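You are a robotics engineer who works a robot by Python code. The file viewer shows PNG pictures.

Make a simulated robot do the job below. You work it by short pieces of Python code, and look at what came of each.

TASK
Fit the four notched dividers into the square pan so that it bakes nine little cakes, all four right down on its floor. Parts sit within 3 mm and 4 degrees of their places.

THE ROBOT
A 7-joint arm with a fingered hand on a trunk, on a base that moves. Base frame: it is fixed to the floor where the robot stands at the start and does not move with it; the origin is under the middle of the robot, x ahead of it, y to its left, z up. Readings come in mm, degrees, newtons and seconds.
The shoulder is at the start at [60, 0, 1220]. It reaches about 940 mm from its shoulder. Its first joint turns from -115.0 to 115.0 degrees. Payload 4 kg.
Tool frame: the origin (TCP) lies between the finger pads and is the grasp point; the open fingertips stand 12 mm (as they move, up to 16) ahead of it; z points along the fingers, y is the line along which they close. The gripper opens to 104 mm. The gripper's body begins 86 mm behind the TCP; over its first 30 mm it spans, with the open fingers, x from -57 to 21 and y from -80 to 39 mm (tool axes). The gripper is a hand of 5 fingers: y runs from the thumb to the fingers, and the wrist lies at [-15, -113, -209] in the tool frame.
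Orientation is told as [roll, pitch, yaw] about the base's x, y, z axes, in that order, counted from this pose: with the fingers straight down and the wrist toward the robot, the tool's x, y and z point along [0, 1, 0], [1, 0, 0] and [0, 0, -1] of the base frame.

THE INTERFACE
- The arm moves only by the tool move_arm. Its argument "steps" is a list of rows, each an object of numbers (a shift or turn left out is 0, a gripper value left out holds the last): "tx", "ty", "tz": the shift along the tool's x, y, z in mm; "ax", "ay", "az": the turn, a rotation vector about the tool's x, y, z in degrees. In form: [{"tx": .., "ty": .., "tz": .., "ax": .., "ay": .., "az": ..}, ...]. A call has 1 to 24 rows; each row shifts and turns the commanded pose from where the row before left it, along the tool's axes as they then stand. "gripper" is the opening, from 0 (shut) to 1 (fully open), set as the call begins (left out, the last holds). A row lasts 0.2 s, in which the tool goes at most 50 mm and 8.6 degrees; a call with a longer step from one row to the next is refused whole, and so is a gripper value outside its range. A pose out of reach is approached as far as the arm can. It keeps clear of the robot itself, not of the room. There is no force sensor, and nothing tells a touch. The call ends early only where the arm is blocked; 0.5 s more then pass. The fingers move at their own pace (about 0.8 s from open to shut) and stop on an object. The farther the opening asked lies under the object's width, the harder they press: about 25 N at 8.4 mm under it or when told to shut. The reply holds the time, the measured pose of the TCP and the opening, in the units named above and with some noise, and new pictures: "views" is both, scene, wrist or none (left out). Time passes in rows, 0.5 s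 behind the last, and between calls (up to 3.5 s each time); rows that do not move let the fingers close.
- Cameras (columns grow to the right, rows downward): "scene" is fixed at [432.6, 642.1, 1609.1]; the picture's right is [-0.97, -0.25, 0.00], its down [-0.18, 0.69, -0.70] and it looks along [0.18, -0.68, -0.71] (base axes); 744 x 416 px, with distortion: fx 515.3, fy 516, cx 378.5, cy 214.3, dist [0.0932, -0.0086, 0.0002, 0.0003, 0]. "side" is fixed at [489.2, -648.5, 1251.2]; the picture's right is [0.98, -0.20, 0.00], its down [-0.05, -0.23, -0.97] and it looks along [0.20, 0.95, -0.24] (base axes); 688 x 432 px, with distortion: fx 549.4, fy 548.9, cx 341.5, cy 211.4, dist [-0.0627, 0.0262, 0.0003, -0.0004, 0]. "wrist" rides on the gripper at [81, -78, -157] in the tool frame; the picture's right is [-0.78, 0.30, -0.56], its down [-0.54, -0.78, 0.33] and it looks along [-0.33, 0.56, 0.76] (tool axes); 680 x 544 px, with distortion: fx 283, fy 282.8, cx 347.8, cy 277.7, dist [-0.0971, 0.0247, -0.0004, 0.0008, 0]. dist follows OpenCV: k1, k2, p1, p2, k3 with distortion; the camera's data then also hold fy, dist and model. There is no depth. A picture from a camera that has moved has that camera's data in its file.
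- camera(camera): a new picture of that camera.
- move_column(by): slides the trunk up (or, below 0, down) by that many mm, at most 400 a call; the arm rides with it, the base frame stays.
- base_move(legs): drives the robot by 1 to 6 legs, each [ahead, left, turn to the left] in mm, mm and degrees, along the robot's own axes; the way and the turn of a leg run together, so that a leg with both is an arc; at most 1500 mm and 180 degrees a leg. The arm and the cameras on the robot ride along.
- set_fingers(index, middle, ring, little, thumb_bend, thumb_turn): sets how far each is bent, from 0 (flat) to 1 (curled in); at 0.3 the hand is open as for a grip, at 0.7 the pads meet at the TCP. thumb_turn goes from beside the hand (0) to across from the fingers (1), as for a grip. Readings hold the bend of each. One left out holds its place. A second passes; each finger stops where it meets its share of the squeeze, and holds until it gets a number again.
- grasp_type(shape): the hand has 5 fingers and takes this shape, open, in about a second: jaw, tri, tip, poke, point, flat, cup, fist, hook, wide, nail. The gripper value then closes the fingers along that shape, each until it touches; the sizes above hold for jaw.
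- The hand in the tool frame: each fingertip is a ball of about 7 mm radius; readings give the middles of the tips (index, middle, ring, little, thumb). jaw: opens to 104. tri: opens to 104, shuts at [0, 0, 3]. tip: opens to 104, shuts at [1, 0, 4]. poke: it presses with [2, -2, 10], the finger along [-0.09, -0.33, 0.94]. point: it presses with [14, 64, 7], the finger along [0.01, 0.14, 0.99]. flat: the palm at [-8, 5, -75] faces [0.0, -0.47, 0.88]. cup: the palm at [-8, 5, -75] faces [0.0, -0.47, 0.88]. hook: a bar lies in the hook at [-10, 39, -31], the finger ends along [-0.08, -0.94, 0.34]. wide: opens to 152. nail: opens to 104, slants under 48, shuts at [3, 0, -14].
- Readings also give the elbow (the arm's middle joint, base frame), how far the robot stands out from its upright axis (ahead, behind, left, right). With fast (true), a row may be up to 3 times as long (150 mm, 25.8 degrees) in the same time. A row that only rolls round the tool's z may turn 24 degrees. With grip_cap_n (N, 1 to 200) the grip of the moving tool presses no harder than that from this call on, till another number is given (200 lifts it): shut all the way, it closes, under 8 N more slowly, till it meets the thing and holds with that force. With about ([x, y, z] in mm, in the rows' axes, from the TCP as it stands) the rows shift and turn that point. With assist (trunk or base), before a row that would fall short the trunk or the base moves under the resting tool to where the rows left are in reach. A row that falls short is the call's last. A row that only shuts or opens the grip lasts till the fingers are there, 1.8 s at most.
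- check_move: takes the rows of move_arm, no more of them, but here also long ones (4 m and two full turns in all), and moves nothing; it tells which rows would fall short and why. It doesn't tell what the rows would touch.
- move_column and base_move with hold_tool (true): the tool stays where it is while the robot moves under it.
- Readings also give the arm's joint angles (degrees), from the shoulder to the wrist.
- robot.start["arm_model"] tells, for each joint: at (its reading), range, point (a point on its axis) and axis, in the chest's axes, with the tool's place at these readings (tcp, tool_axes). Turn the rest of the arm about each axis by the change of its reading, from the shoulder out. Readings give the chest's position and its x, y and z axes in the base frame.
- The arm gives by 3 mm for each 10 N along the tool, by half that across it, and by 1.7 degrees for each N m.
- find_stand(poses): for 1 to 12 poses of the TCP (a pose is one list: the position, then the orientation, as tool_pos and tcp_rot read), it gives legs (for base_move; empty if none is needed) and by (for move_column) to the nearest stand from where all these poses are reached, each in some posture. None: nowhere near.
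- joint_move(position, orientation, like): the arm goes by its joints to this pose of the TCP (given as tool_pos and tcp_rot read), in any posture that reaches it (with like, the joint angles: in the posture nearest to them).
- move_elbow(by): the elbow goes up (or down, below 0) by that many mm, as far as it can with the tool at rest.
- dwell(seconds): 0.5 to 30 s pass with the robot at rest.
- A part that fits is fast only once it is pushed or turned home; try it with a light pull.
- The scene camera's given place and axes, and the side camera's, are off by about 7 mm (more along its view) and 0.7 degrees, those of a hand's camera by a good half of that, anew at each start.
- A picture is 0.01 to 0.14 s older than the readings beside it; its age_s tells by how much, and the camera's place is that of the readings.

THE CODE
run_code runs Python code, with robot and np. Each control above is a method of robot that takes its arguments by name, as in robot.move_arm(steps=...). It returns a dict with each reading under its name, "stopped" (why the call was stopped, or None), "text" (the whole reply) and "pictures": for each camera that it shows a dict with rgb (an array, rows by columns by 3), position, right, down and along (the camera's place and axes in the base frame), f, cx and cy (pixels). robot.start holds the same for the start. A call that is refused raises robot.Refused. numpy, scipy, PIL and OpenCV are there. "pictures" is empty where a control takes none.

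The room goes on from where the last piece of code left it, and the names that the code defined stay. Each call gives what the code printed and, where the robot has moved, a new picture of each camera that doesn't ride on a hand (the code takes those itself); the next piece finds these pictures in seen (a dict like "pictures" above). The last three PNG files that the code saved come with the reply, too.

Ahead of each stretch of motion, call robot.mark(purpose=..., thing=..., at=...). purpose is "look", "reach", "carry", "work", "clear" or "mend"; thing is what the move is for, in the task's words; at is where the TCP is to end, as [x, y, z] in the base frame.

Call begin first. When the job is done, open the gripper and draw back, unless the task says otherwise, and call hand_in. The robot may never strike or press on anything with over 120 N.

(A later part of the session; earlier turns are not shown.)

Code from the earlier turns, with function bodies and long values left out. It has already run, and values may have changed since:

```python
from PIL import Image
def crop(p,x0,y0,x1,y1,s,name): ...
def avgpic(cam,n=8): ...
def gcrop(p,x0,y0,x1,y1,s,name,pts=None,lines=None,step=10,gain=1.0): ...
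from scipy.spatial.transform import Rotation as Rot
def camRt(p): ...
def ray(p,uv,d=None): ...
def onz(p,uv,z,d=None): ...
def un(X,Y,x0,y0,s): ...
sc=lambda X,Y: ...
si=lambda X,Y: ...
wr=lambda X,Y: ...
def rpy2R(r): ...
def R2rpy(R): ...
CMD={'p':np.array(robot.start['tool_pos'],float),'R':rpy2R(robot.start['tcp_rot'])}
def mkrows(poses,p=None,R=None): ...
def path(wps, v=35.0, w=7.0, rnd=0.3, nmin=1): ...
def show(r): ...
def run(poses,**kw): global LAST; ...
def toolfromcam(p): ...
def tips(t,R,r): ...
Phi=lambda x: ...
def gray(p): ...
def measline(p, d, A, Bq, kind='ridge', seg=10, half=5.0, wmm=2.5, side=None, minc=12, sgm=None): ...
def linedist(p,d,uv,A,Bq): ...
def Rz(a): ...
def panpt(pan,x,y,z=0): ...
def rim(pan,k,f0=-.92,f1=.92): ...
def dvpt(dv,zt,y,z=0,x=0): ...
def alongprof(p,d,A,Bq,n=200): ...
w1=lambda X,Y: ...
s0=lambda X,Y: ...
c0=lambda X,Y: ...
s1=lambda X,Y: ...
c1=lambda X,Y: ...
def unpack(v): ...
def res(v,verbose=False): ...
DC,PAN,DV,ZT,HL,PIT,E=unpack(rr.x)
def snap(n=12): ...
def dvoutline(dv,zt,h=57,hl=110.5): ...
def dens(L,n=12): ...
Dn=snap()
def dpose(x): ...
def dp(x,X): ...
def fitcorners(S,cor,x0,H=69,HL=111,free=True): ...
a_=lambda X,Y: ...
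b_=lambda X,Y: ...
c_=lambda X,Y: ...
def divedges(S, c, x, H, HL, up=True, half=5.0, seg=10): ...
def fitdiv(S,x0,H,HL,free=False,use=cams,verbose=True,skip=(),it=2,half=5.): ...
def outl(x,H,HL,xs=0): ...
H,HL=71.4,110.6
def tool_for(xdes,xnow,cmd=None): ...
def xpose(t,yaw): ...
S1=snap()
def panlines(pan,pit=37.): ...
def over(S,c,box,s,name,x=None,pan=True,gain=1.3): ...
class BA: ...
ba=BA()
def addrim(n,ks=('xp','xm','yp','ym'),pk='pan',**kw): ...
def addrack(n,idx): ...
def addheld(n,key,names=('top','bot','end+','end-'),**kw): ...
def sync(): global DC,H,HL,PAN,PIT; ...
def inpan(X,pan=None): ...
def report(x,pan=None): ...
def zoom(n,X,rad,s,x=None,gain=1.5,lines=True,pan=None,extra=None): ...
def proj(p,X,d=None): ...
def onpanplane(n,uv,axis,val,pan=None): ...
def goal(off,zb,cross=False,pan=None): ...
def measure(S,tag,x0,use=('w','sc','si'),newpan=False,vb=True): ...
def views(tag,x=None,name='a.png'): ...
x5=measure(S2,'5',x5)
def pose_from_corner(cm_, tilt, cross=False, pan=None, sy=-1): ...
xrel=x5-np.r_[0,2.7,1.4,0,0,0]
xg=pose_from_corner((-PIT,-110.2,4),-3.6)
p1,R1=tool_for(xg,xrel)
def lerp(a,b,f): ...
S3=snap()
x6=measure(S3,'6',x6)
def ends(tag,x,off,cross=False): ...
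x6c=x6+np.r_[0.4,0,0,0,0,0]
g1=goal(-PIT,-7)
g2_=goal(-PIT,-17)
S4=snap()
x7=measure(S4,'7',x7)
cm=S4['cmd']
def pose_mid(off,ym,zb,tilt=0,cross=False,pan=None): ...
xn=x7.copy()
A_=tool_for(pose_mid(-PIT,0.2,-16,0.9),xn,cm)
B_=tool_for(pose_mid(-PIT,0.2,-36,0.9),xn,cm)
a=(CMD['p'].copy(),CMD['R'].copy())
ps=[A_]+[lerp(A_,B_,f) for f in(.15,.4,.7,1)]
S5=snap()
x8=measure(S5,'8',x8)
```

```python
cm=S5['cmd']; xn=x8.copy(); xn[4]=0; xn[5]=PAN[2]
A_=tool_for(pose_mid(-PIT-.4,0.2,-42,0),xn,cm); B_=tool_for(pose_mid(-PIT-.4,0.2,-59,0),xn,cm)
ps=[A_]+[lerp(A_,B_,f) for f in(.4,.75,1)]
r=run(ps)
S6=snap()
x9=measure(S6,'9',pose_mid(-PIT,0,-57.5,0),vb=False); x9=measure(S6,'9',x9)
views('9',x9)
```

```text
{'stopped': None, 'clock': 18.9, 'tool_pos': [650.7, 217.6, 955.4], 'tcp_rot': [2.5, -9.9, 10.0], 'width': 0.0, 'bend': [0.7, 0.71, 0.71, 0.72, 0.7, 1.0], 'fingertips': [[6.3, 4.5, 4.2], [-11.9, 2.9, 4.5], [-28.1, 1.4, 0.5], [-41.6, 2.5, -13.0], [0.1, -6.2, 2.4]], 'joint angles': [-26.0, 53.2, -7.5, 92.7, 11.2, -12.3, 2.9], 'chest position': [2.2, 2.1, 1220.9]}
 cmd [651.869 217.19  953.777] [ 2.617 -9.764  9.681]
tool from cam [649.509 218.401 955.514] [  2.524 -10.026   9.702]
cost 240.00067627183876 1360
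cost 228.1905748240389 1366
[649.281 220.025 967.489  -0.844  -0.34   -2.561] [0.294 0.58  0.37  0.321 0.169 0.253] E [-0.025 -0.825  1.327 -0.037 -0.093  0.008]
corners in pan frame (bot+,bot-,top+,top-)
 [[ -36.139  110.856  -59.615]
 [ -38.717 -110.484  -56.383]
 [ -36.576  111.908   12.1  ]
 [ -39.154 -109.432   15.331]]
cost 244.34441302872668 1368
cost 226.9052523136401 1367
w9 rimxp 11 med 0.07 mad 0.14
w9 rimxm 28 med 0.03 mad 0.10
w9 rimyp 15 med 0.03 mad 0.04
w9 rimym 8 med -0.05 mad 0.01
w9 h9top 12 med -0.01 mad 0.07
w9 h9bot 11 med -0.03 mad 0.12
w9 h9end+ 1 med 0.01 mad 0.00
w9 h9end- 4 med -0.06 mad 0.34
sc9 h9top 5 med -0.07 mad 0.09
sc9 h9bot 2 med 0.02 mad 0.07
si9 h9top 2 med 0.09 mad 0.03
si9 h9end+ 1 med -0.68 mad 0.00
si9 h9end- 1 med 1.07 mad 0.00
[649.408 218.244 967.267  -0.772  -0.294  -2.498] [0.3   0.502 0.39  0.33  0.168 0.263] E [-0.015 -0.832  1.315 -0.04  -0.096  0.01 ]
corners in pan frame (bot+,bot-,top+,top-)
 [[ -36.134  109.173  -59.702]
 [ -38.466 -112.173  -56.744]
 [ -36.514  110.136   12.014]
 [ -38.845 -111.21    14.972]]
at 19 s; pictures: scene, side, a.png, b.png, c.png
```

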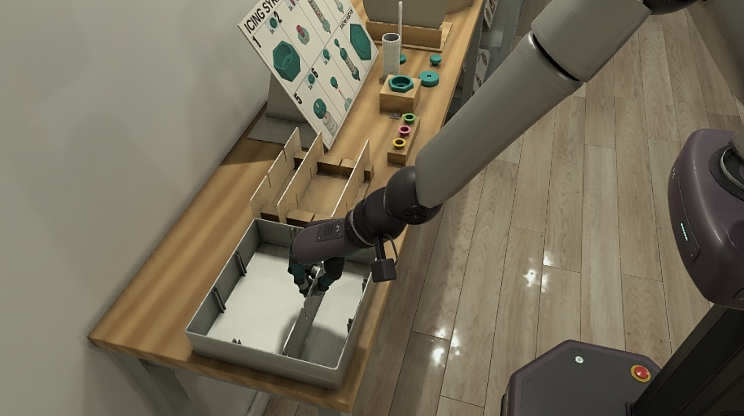

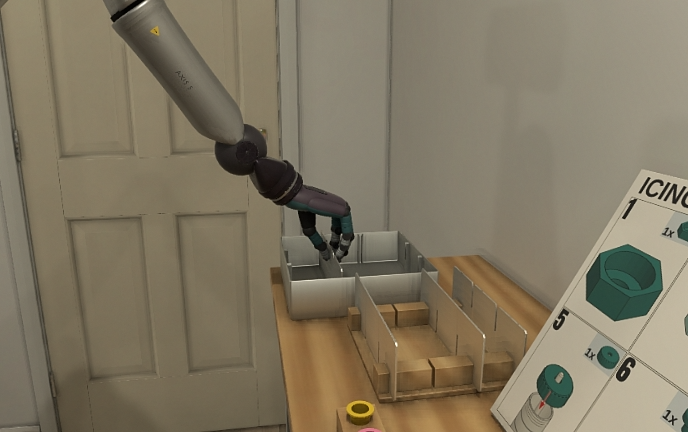

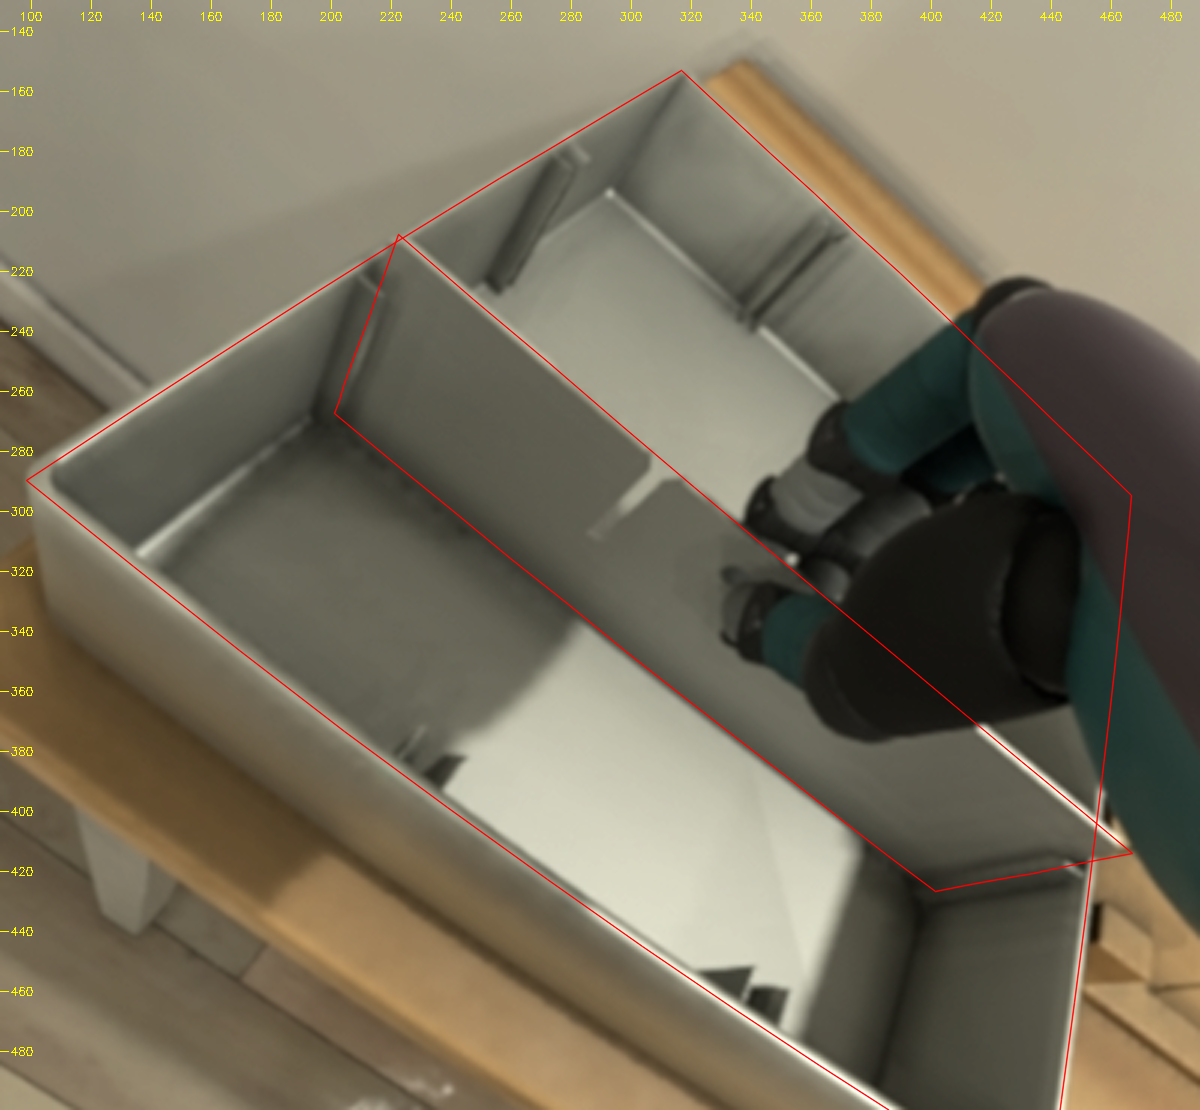

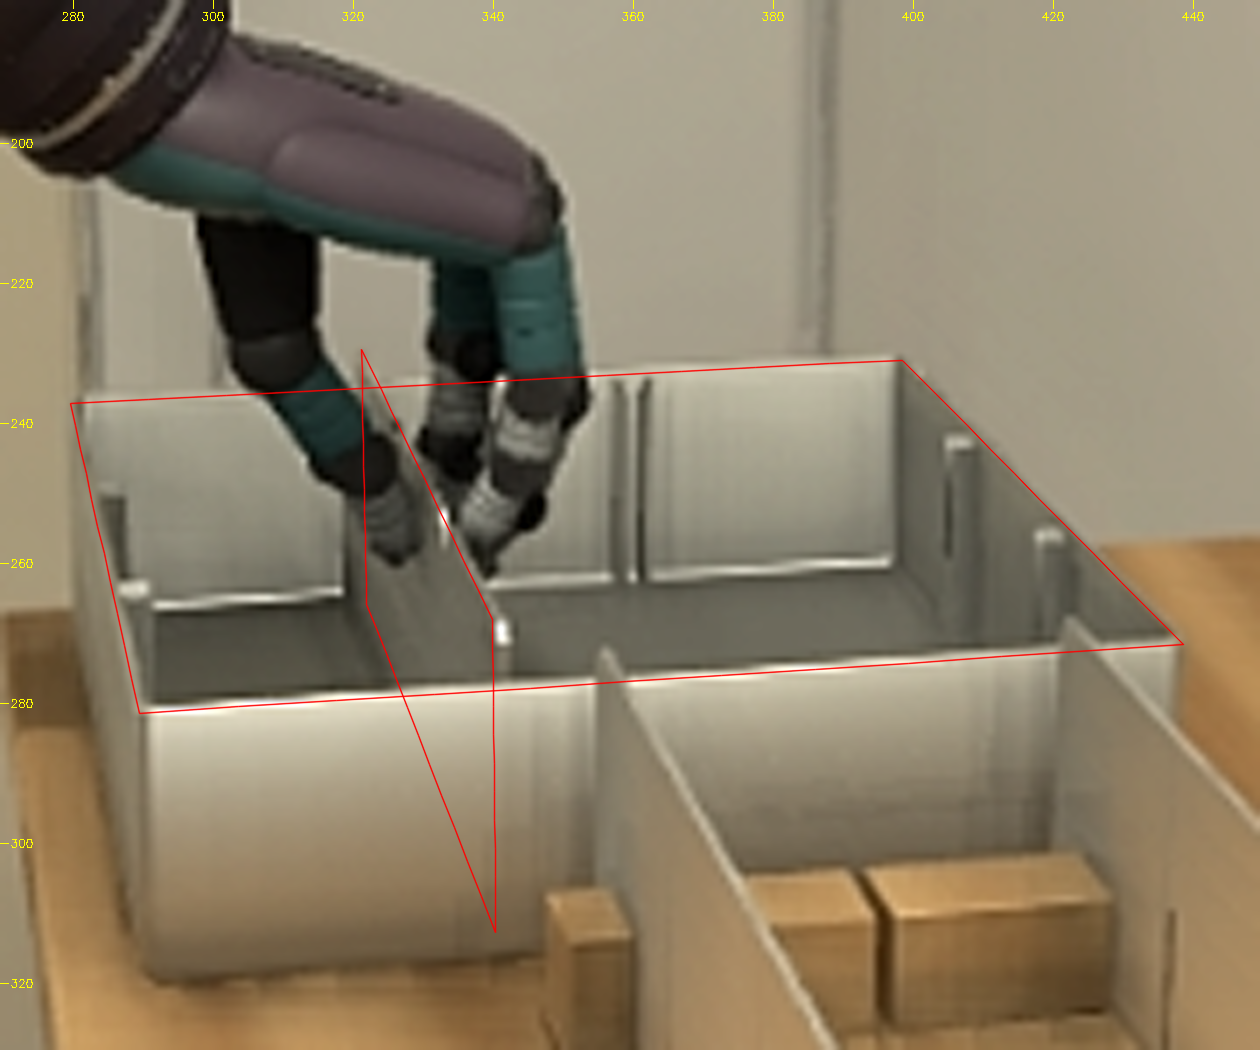

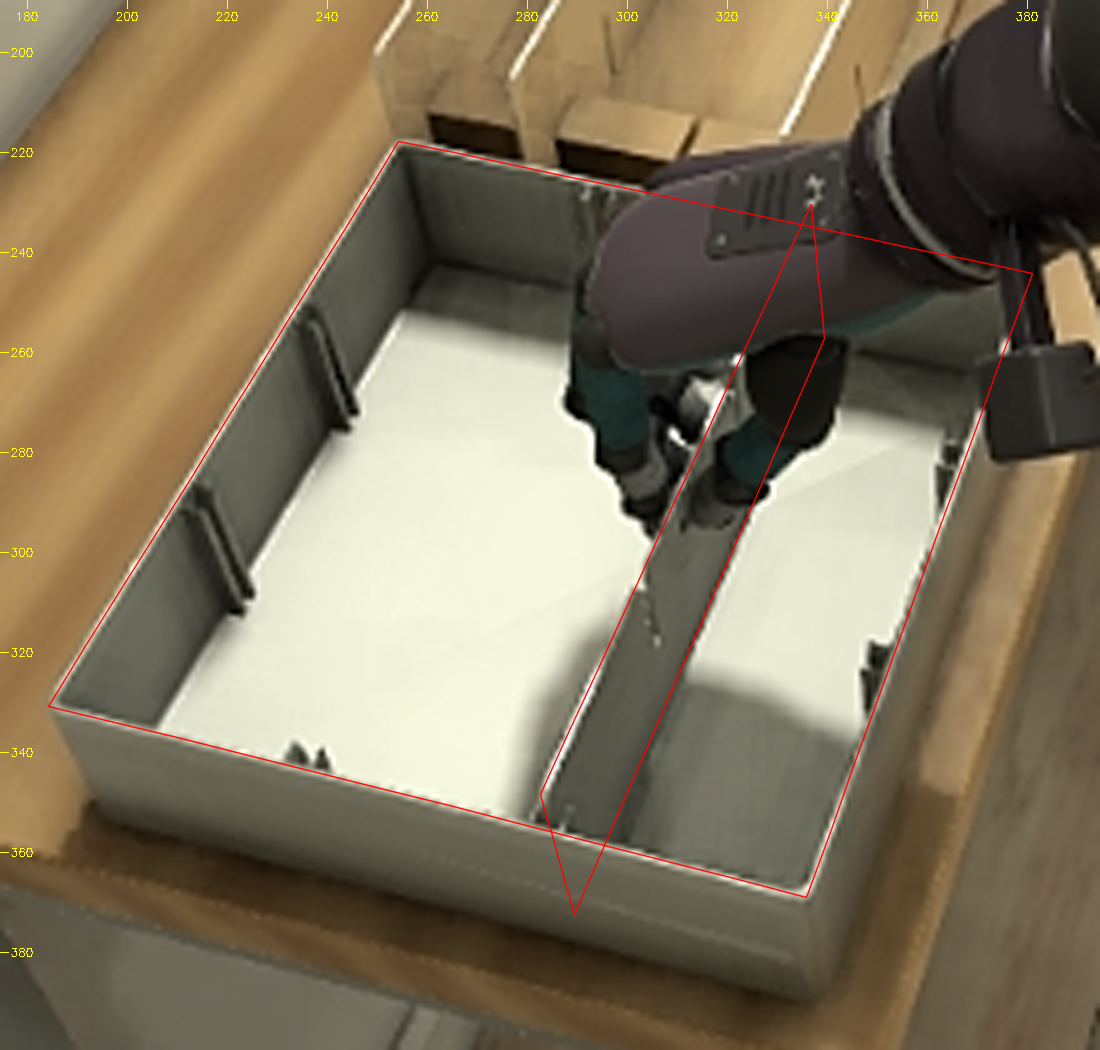

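```python
xr=xpose([*ba.par['dv'][9:11],ba.par['zt'][0]],ba.par['dv'][11])
G4a=tool_for(xr,ba.par['h3'],Dn['cmd']); G4b=tool_for(xr,ba.par['h4'],S1['cmd'])
print(G4a[0],R2rpy(G4a[1]),G4b[0],R2rpy(G4b[1]))
G4=lerp(G4a,G4b,.5)
up=CMD['p']+[0,0,58]
robot.mark(purpose='clear',thing='first notch-up divider',at=up.tolist())
r=run([(CMD['p'].copy(),CMD['R'].copy())],gripper=0.3)
ps=path([(up,CMD['R']),(G4[0]+[0,0,56],G4[1]),G4],v=36,rnd=.42); print(len(ps))
print(np.round([p for p,R in ps]))
print(robot.check_move(steps=mkrows(ps))['text'])
robot.mark(purpose='reach',thing='second notch-up divider',at=G4[0].tolist())
r=run(ps)
S7=snap()
O=outl(xr,H,HL)
gcrop(S7['wrist'],90,130,490,500,3,'a.png',gain=1.3,step=20,lines=[proj(S7['wrist'],O,DC['wrist'])])
gcrop(S7['side'],270,190,550,410,5,'b.png',gain=1.3,step=20)
gcrop(S7['scene'],175,100,395,400,4,'c.png',gain=1.2,step=20)
```

```text
[810.664 -34.534 959.241] [-1.365 -9.114 11.465] [810.951 -34.784 958.121] [ -1.205 -10.462  11.411]
{'stopped': None, 'clock': 20.2, 'tool_pos': [650.3, 218.6, 955.1], 'tcp_rot': [2.5, -9.9, 10.1], 'width': 30.8, 'bend': [0.58, 0.58, 0.58, 0.58, 0.58, 1.0], 'fingertips': [[6.8, 23.6, 4.2], [-11.0, 24.0, 4.1], [-27.0, 23.2, 0.1], [-42.2, 25.2, -11.5], [-0.7, -24.0, 3.1]], 'joint angles': [-25.9, 53.4, -7.3, 92.7, 11.0, -12.4, 2.9], 'chest position': [2.5, 2.2, 1220.8]}
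 cmd [651.869 217.19  953.777] [ 2.617 -9.764  9.681]
13
[[ 652.  217.  968.]
 [ 652.  217.  995.]
 [ 666.  194. 1012.]
 [ 685.  165. 1012.]
 [ 703.  136. 1013.]
 [ 722.  107. 1013.]
 [ 740.   77. 1013.]
 [ 758.   48. 1014.]
 [ 777.   19. 1014.]
 [ 795.  -10. 1014.]
 [ 810.  -34. 1000.]
 [ 811.  -35.  972.]
 [ 811.  -35.  959.]]
every row is in reach
fingertips at the last pose, as now bent (base frame): [[831.0, -24.0, 959.0], [834.0, -40.0, 959.0], [837.0, -56.0, 963.0], [839.0, -70.0, 976.0], [786.0, -39.0, 952.0]]
{'stopped': None, 'clock': 23.2, 'tool_pos': [810.0, -34.9, 959.4], 'tcp_rot': [-1.2, -9.7, 11.3], 'width': 31.1, 'bend': [0.58, 0.58, 0.58, 0.58, 0.58, 1.0], 'fingertips': [[6.8, 23.6, 4.2], [-11.0, 24.0, 4.1], [-27.0, 23.2, 0.1], [-42.2, 25.2, -11.5], [-0.7, -24.0, 3.1]], 'joint angles': [18.4, 70.2, 24.0, 57.4, -10.6, 10.9, -20.8], 'chest position': [2.7, 1.0, 1219.2]}
 cmd [810.808 -34.659 958.681] [-1.285 -9.788 11.439]
tool from cam [810.43  -35.162 959.807] [-1.087 -9.688 11.145]
at 23 s; pictures: scene, side, a.png, b.png, c.png
```

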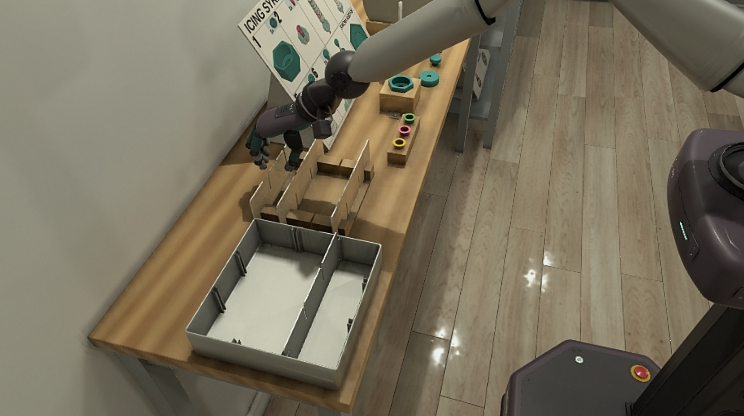

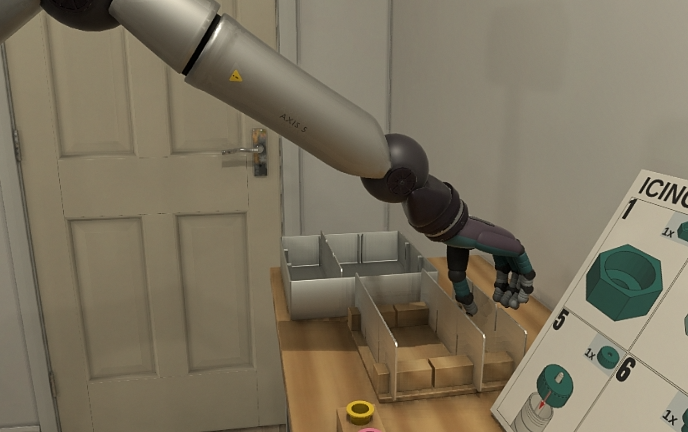

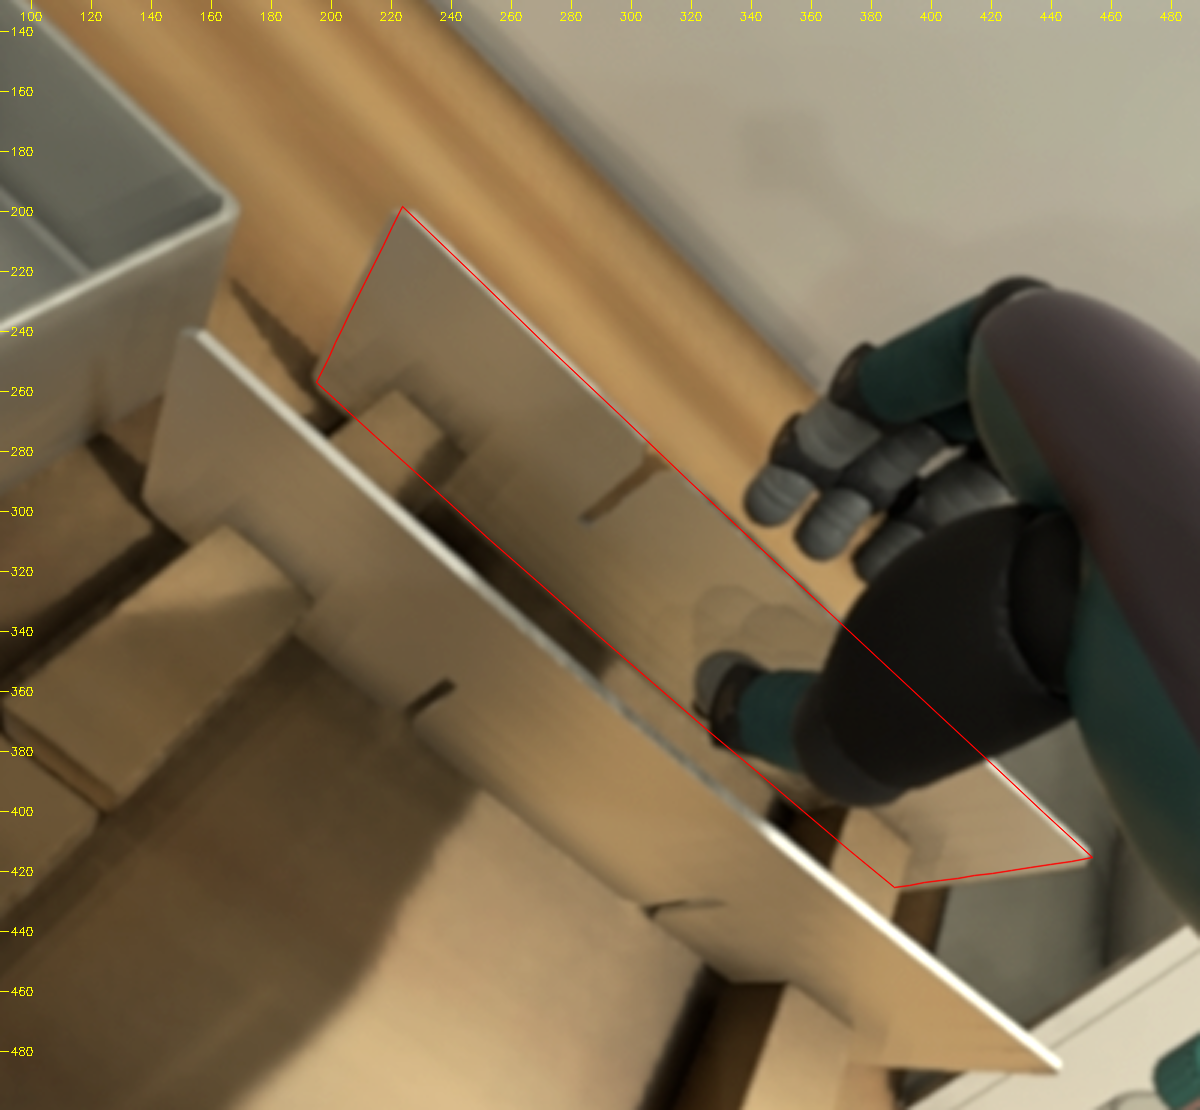

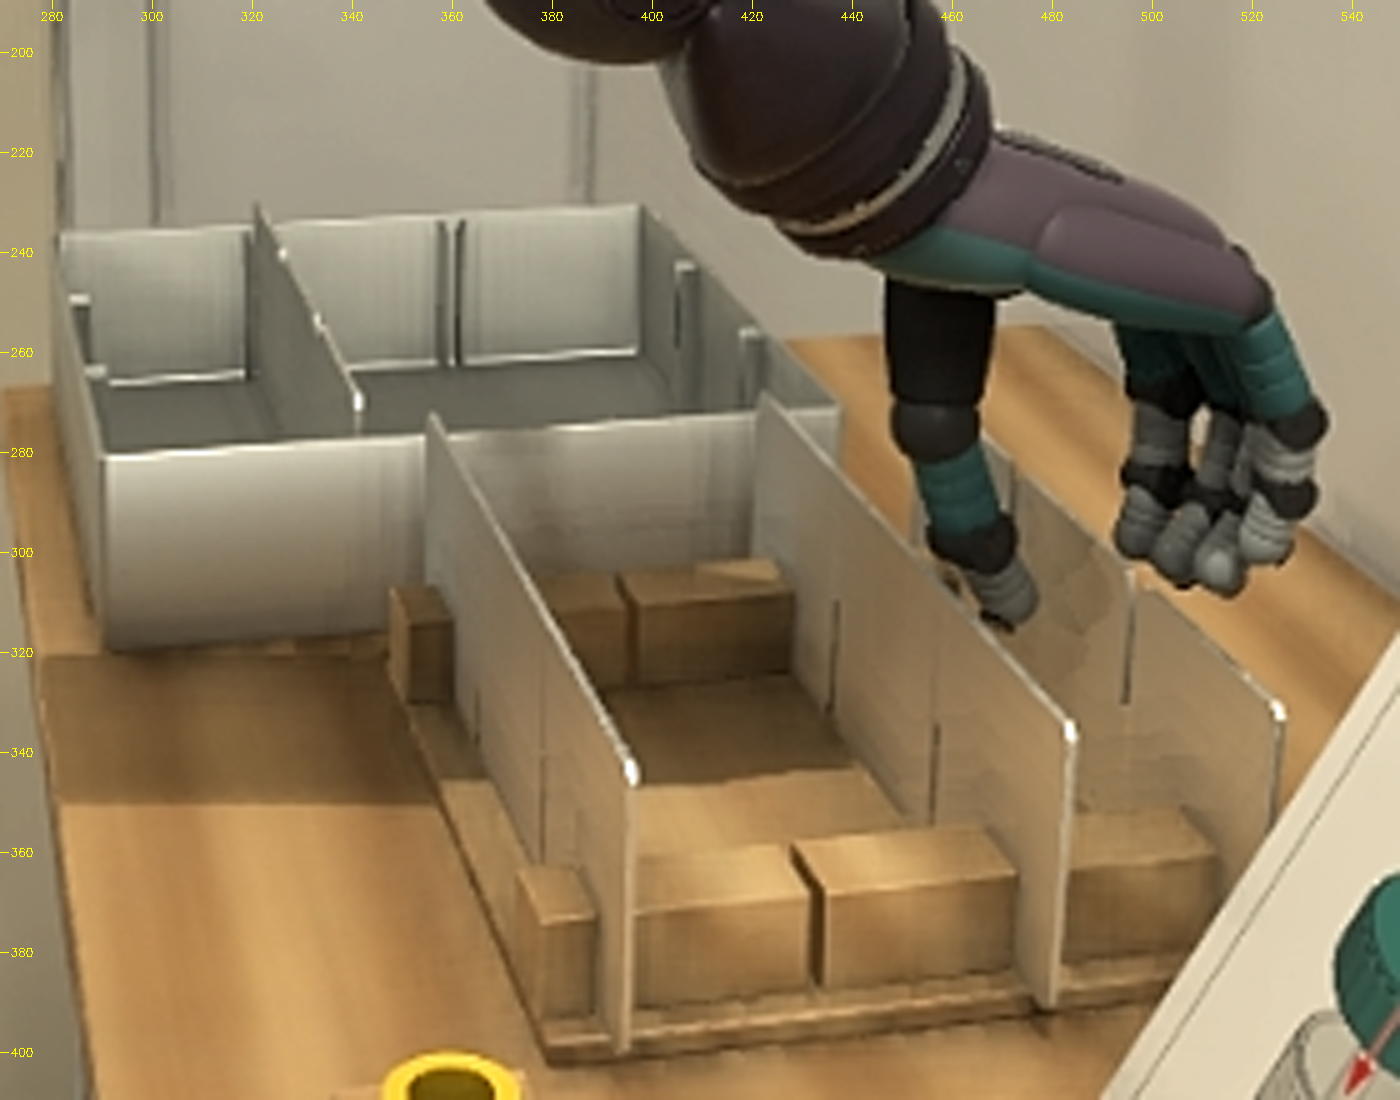

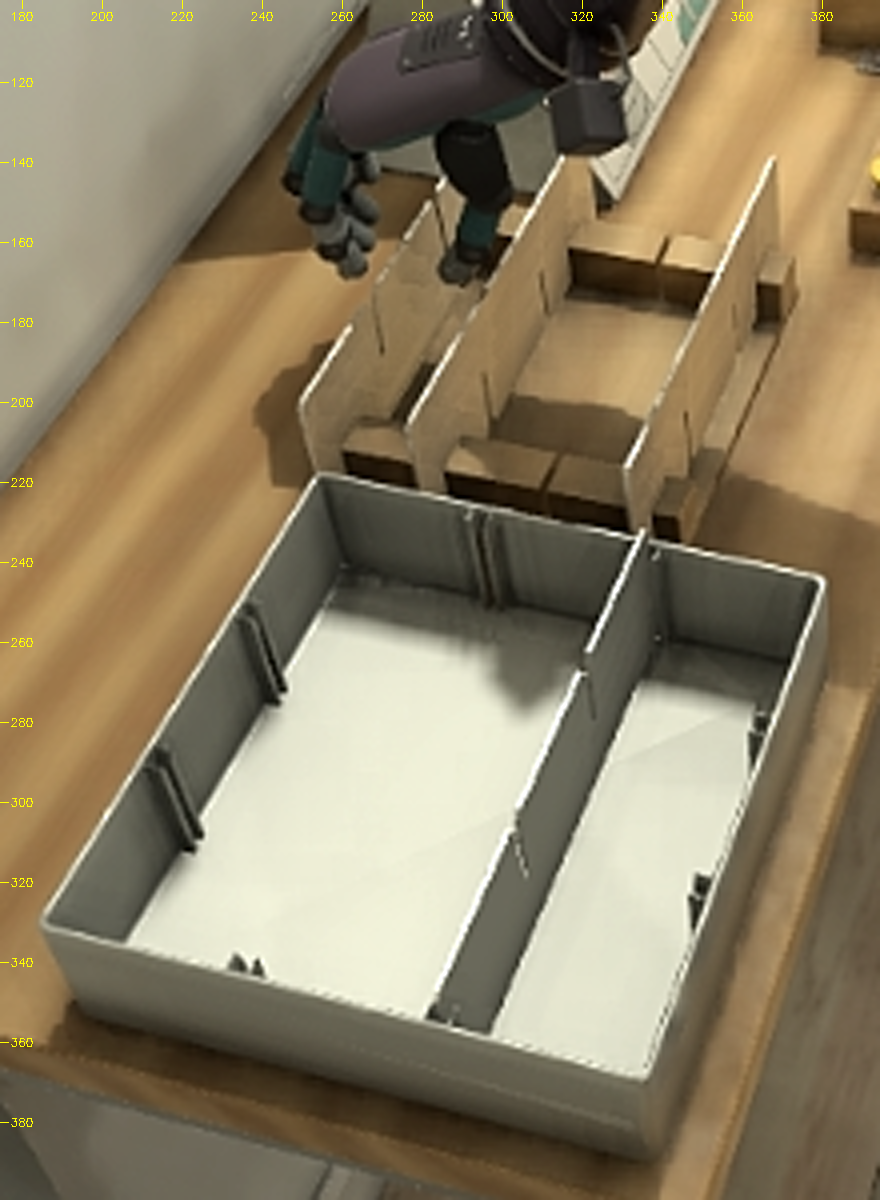

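```python
r=run([(CMD['p'].copy(),CMD['R'].copy())],gripper=0.0)
up=CMD['p']+[0,0,88]
robot.mark(purpose='carry',thing='second notch-up divider',at=up.tolist())
r=run(path([(up,CMD['R'])],v=20))
S8=snap()
x0=xr+np.r_[0,0,88,0,0,0]
O=outl(x0,H,HL)
gcrop(S8['wrist'],130,130,490,460,4,'a.png',gain=1.3,step=20,lines=[proj(S8['wrist'],O,DC['wrist'])])
gcrop(S8['side'],420,170,560,350,6,'b.png',gain=1.3,step=20,lines=[proj(S8['side'],O,DC['side'])])
gcrop(S8['scene'],210,70,340,220,7,'c.png',gain=1.2,step=20,lines=[proj(S8['scene'],O,DC['scene'])])
```

```text
{'stopped': None, 'clock': 25.2, 'tool_pos': [809.7, -35.3, 960.0], 'tcp_rot': [-1.2, -9.6, 11.2], 'width': 0.0, 'bend': [0.68, 0.71, 0.71, 0.72, 0.7, 1.0], 'fingertips': [[6.5, 5.9, 5.4], [-9.3, 4.0, 2.1], [-27.0, -0.5, 1.0], [-42.6, 1.7, -11.7], [2.8, -6.0, 1.5]], 'joint angles': [18.3, 70.2, 23.8, 57.5, -10.5, 10.8, -20.6], 'chest position': [2.7, 1.0, 1219.2]}
 cmd [810.808 -34.659 958.681] [-1.285 -9.788 11.439]
{'stopped': None, 'clock': 27.2, 'tool_pos': [810.1, -34.5, 1047.0], 'tcp_rot': [-1.3, -9.6, 11.3], 'width': 0.0, 'bend': [0.68, 0.72, 0.72, 0.72, 0.7, 1.0], 'fingertips': [[5.5, 5.4, 4.4], [-10.5, 3.1, 1.5], [-27.2, -1.4, -0.3], [-42.6, 1.7, -11.7], [1.2, -6.1, 1.7]], 'joint angles': [18.2, 61.1, 23.6, 59.0, -9.3, 17.8, -18.6], 'chest position': [2.7, 1.1, 1219.2]}
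 cmd [ 810.808  -34.659 1046.681] [-1.285 -9.788 11.439]
tool from cam [ 810.536  -33.365 1045.853] [-1.263 -9.627 11.146]
at 27 s; pictures: scene, side, a.png, b.png, c.png
```

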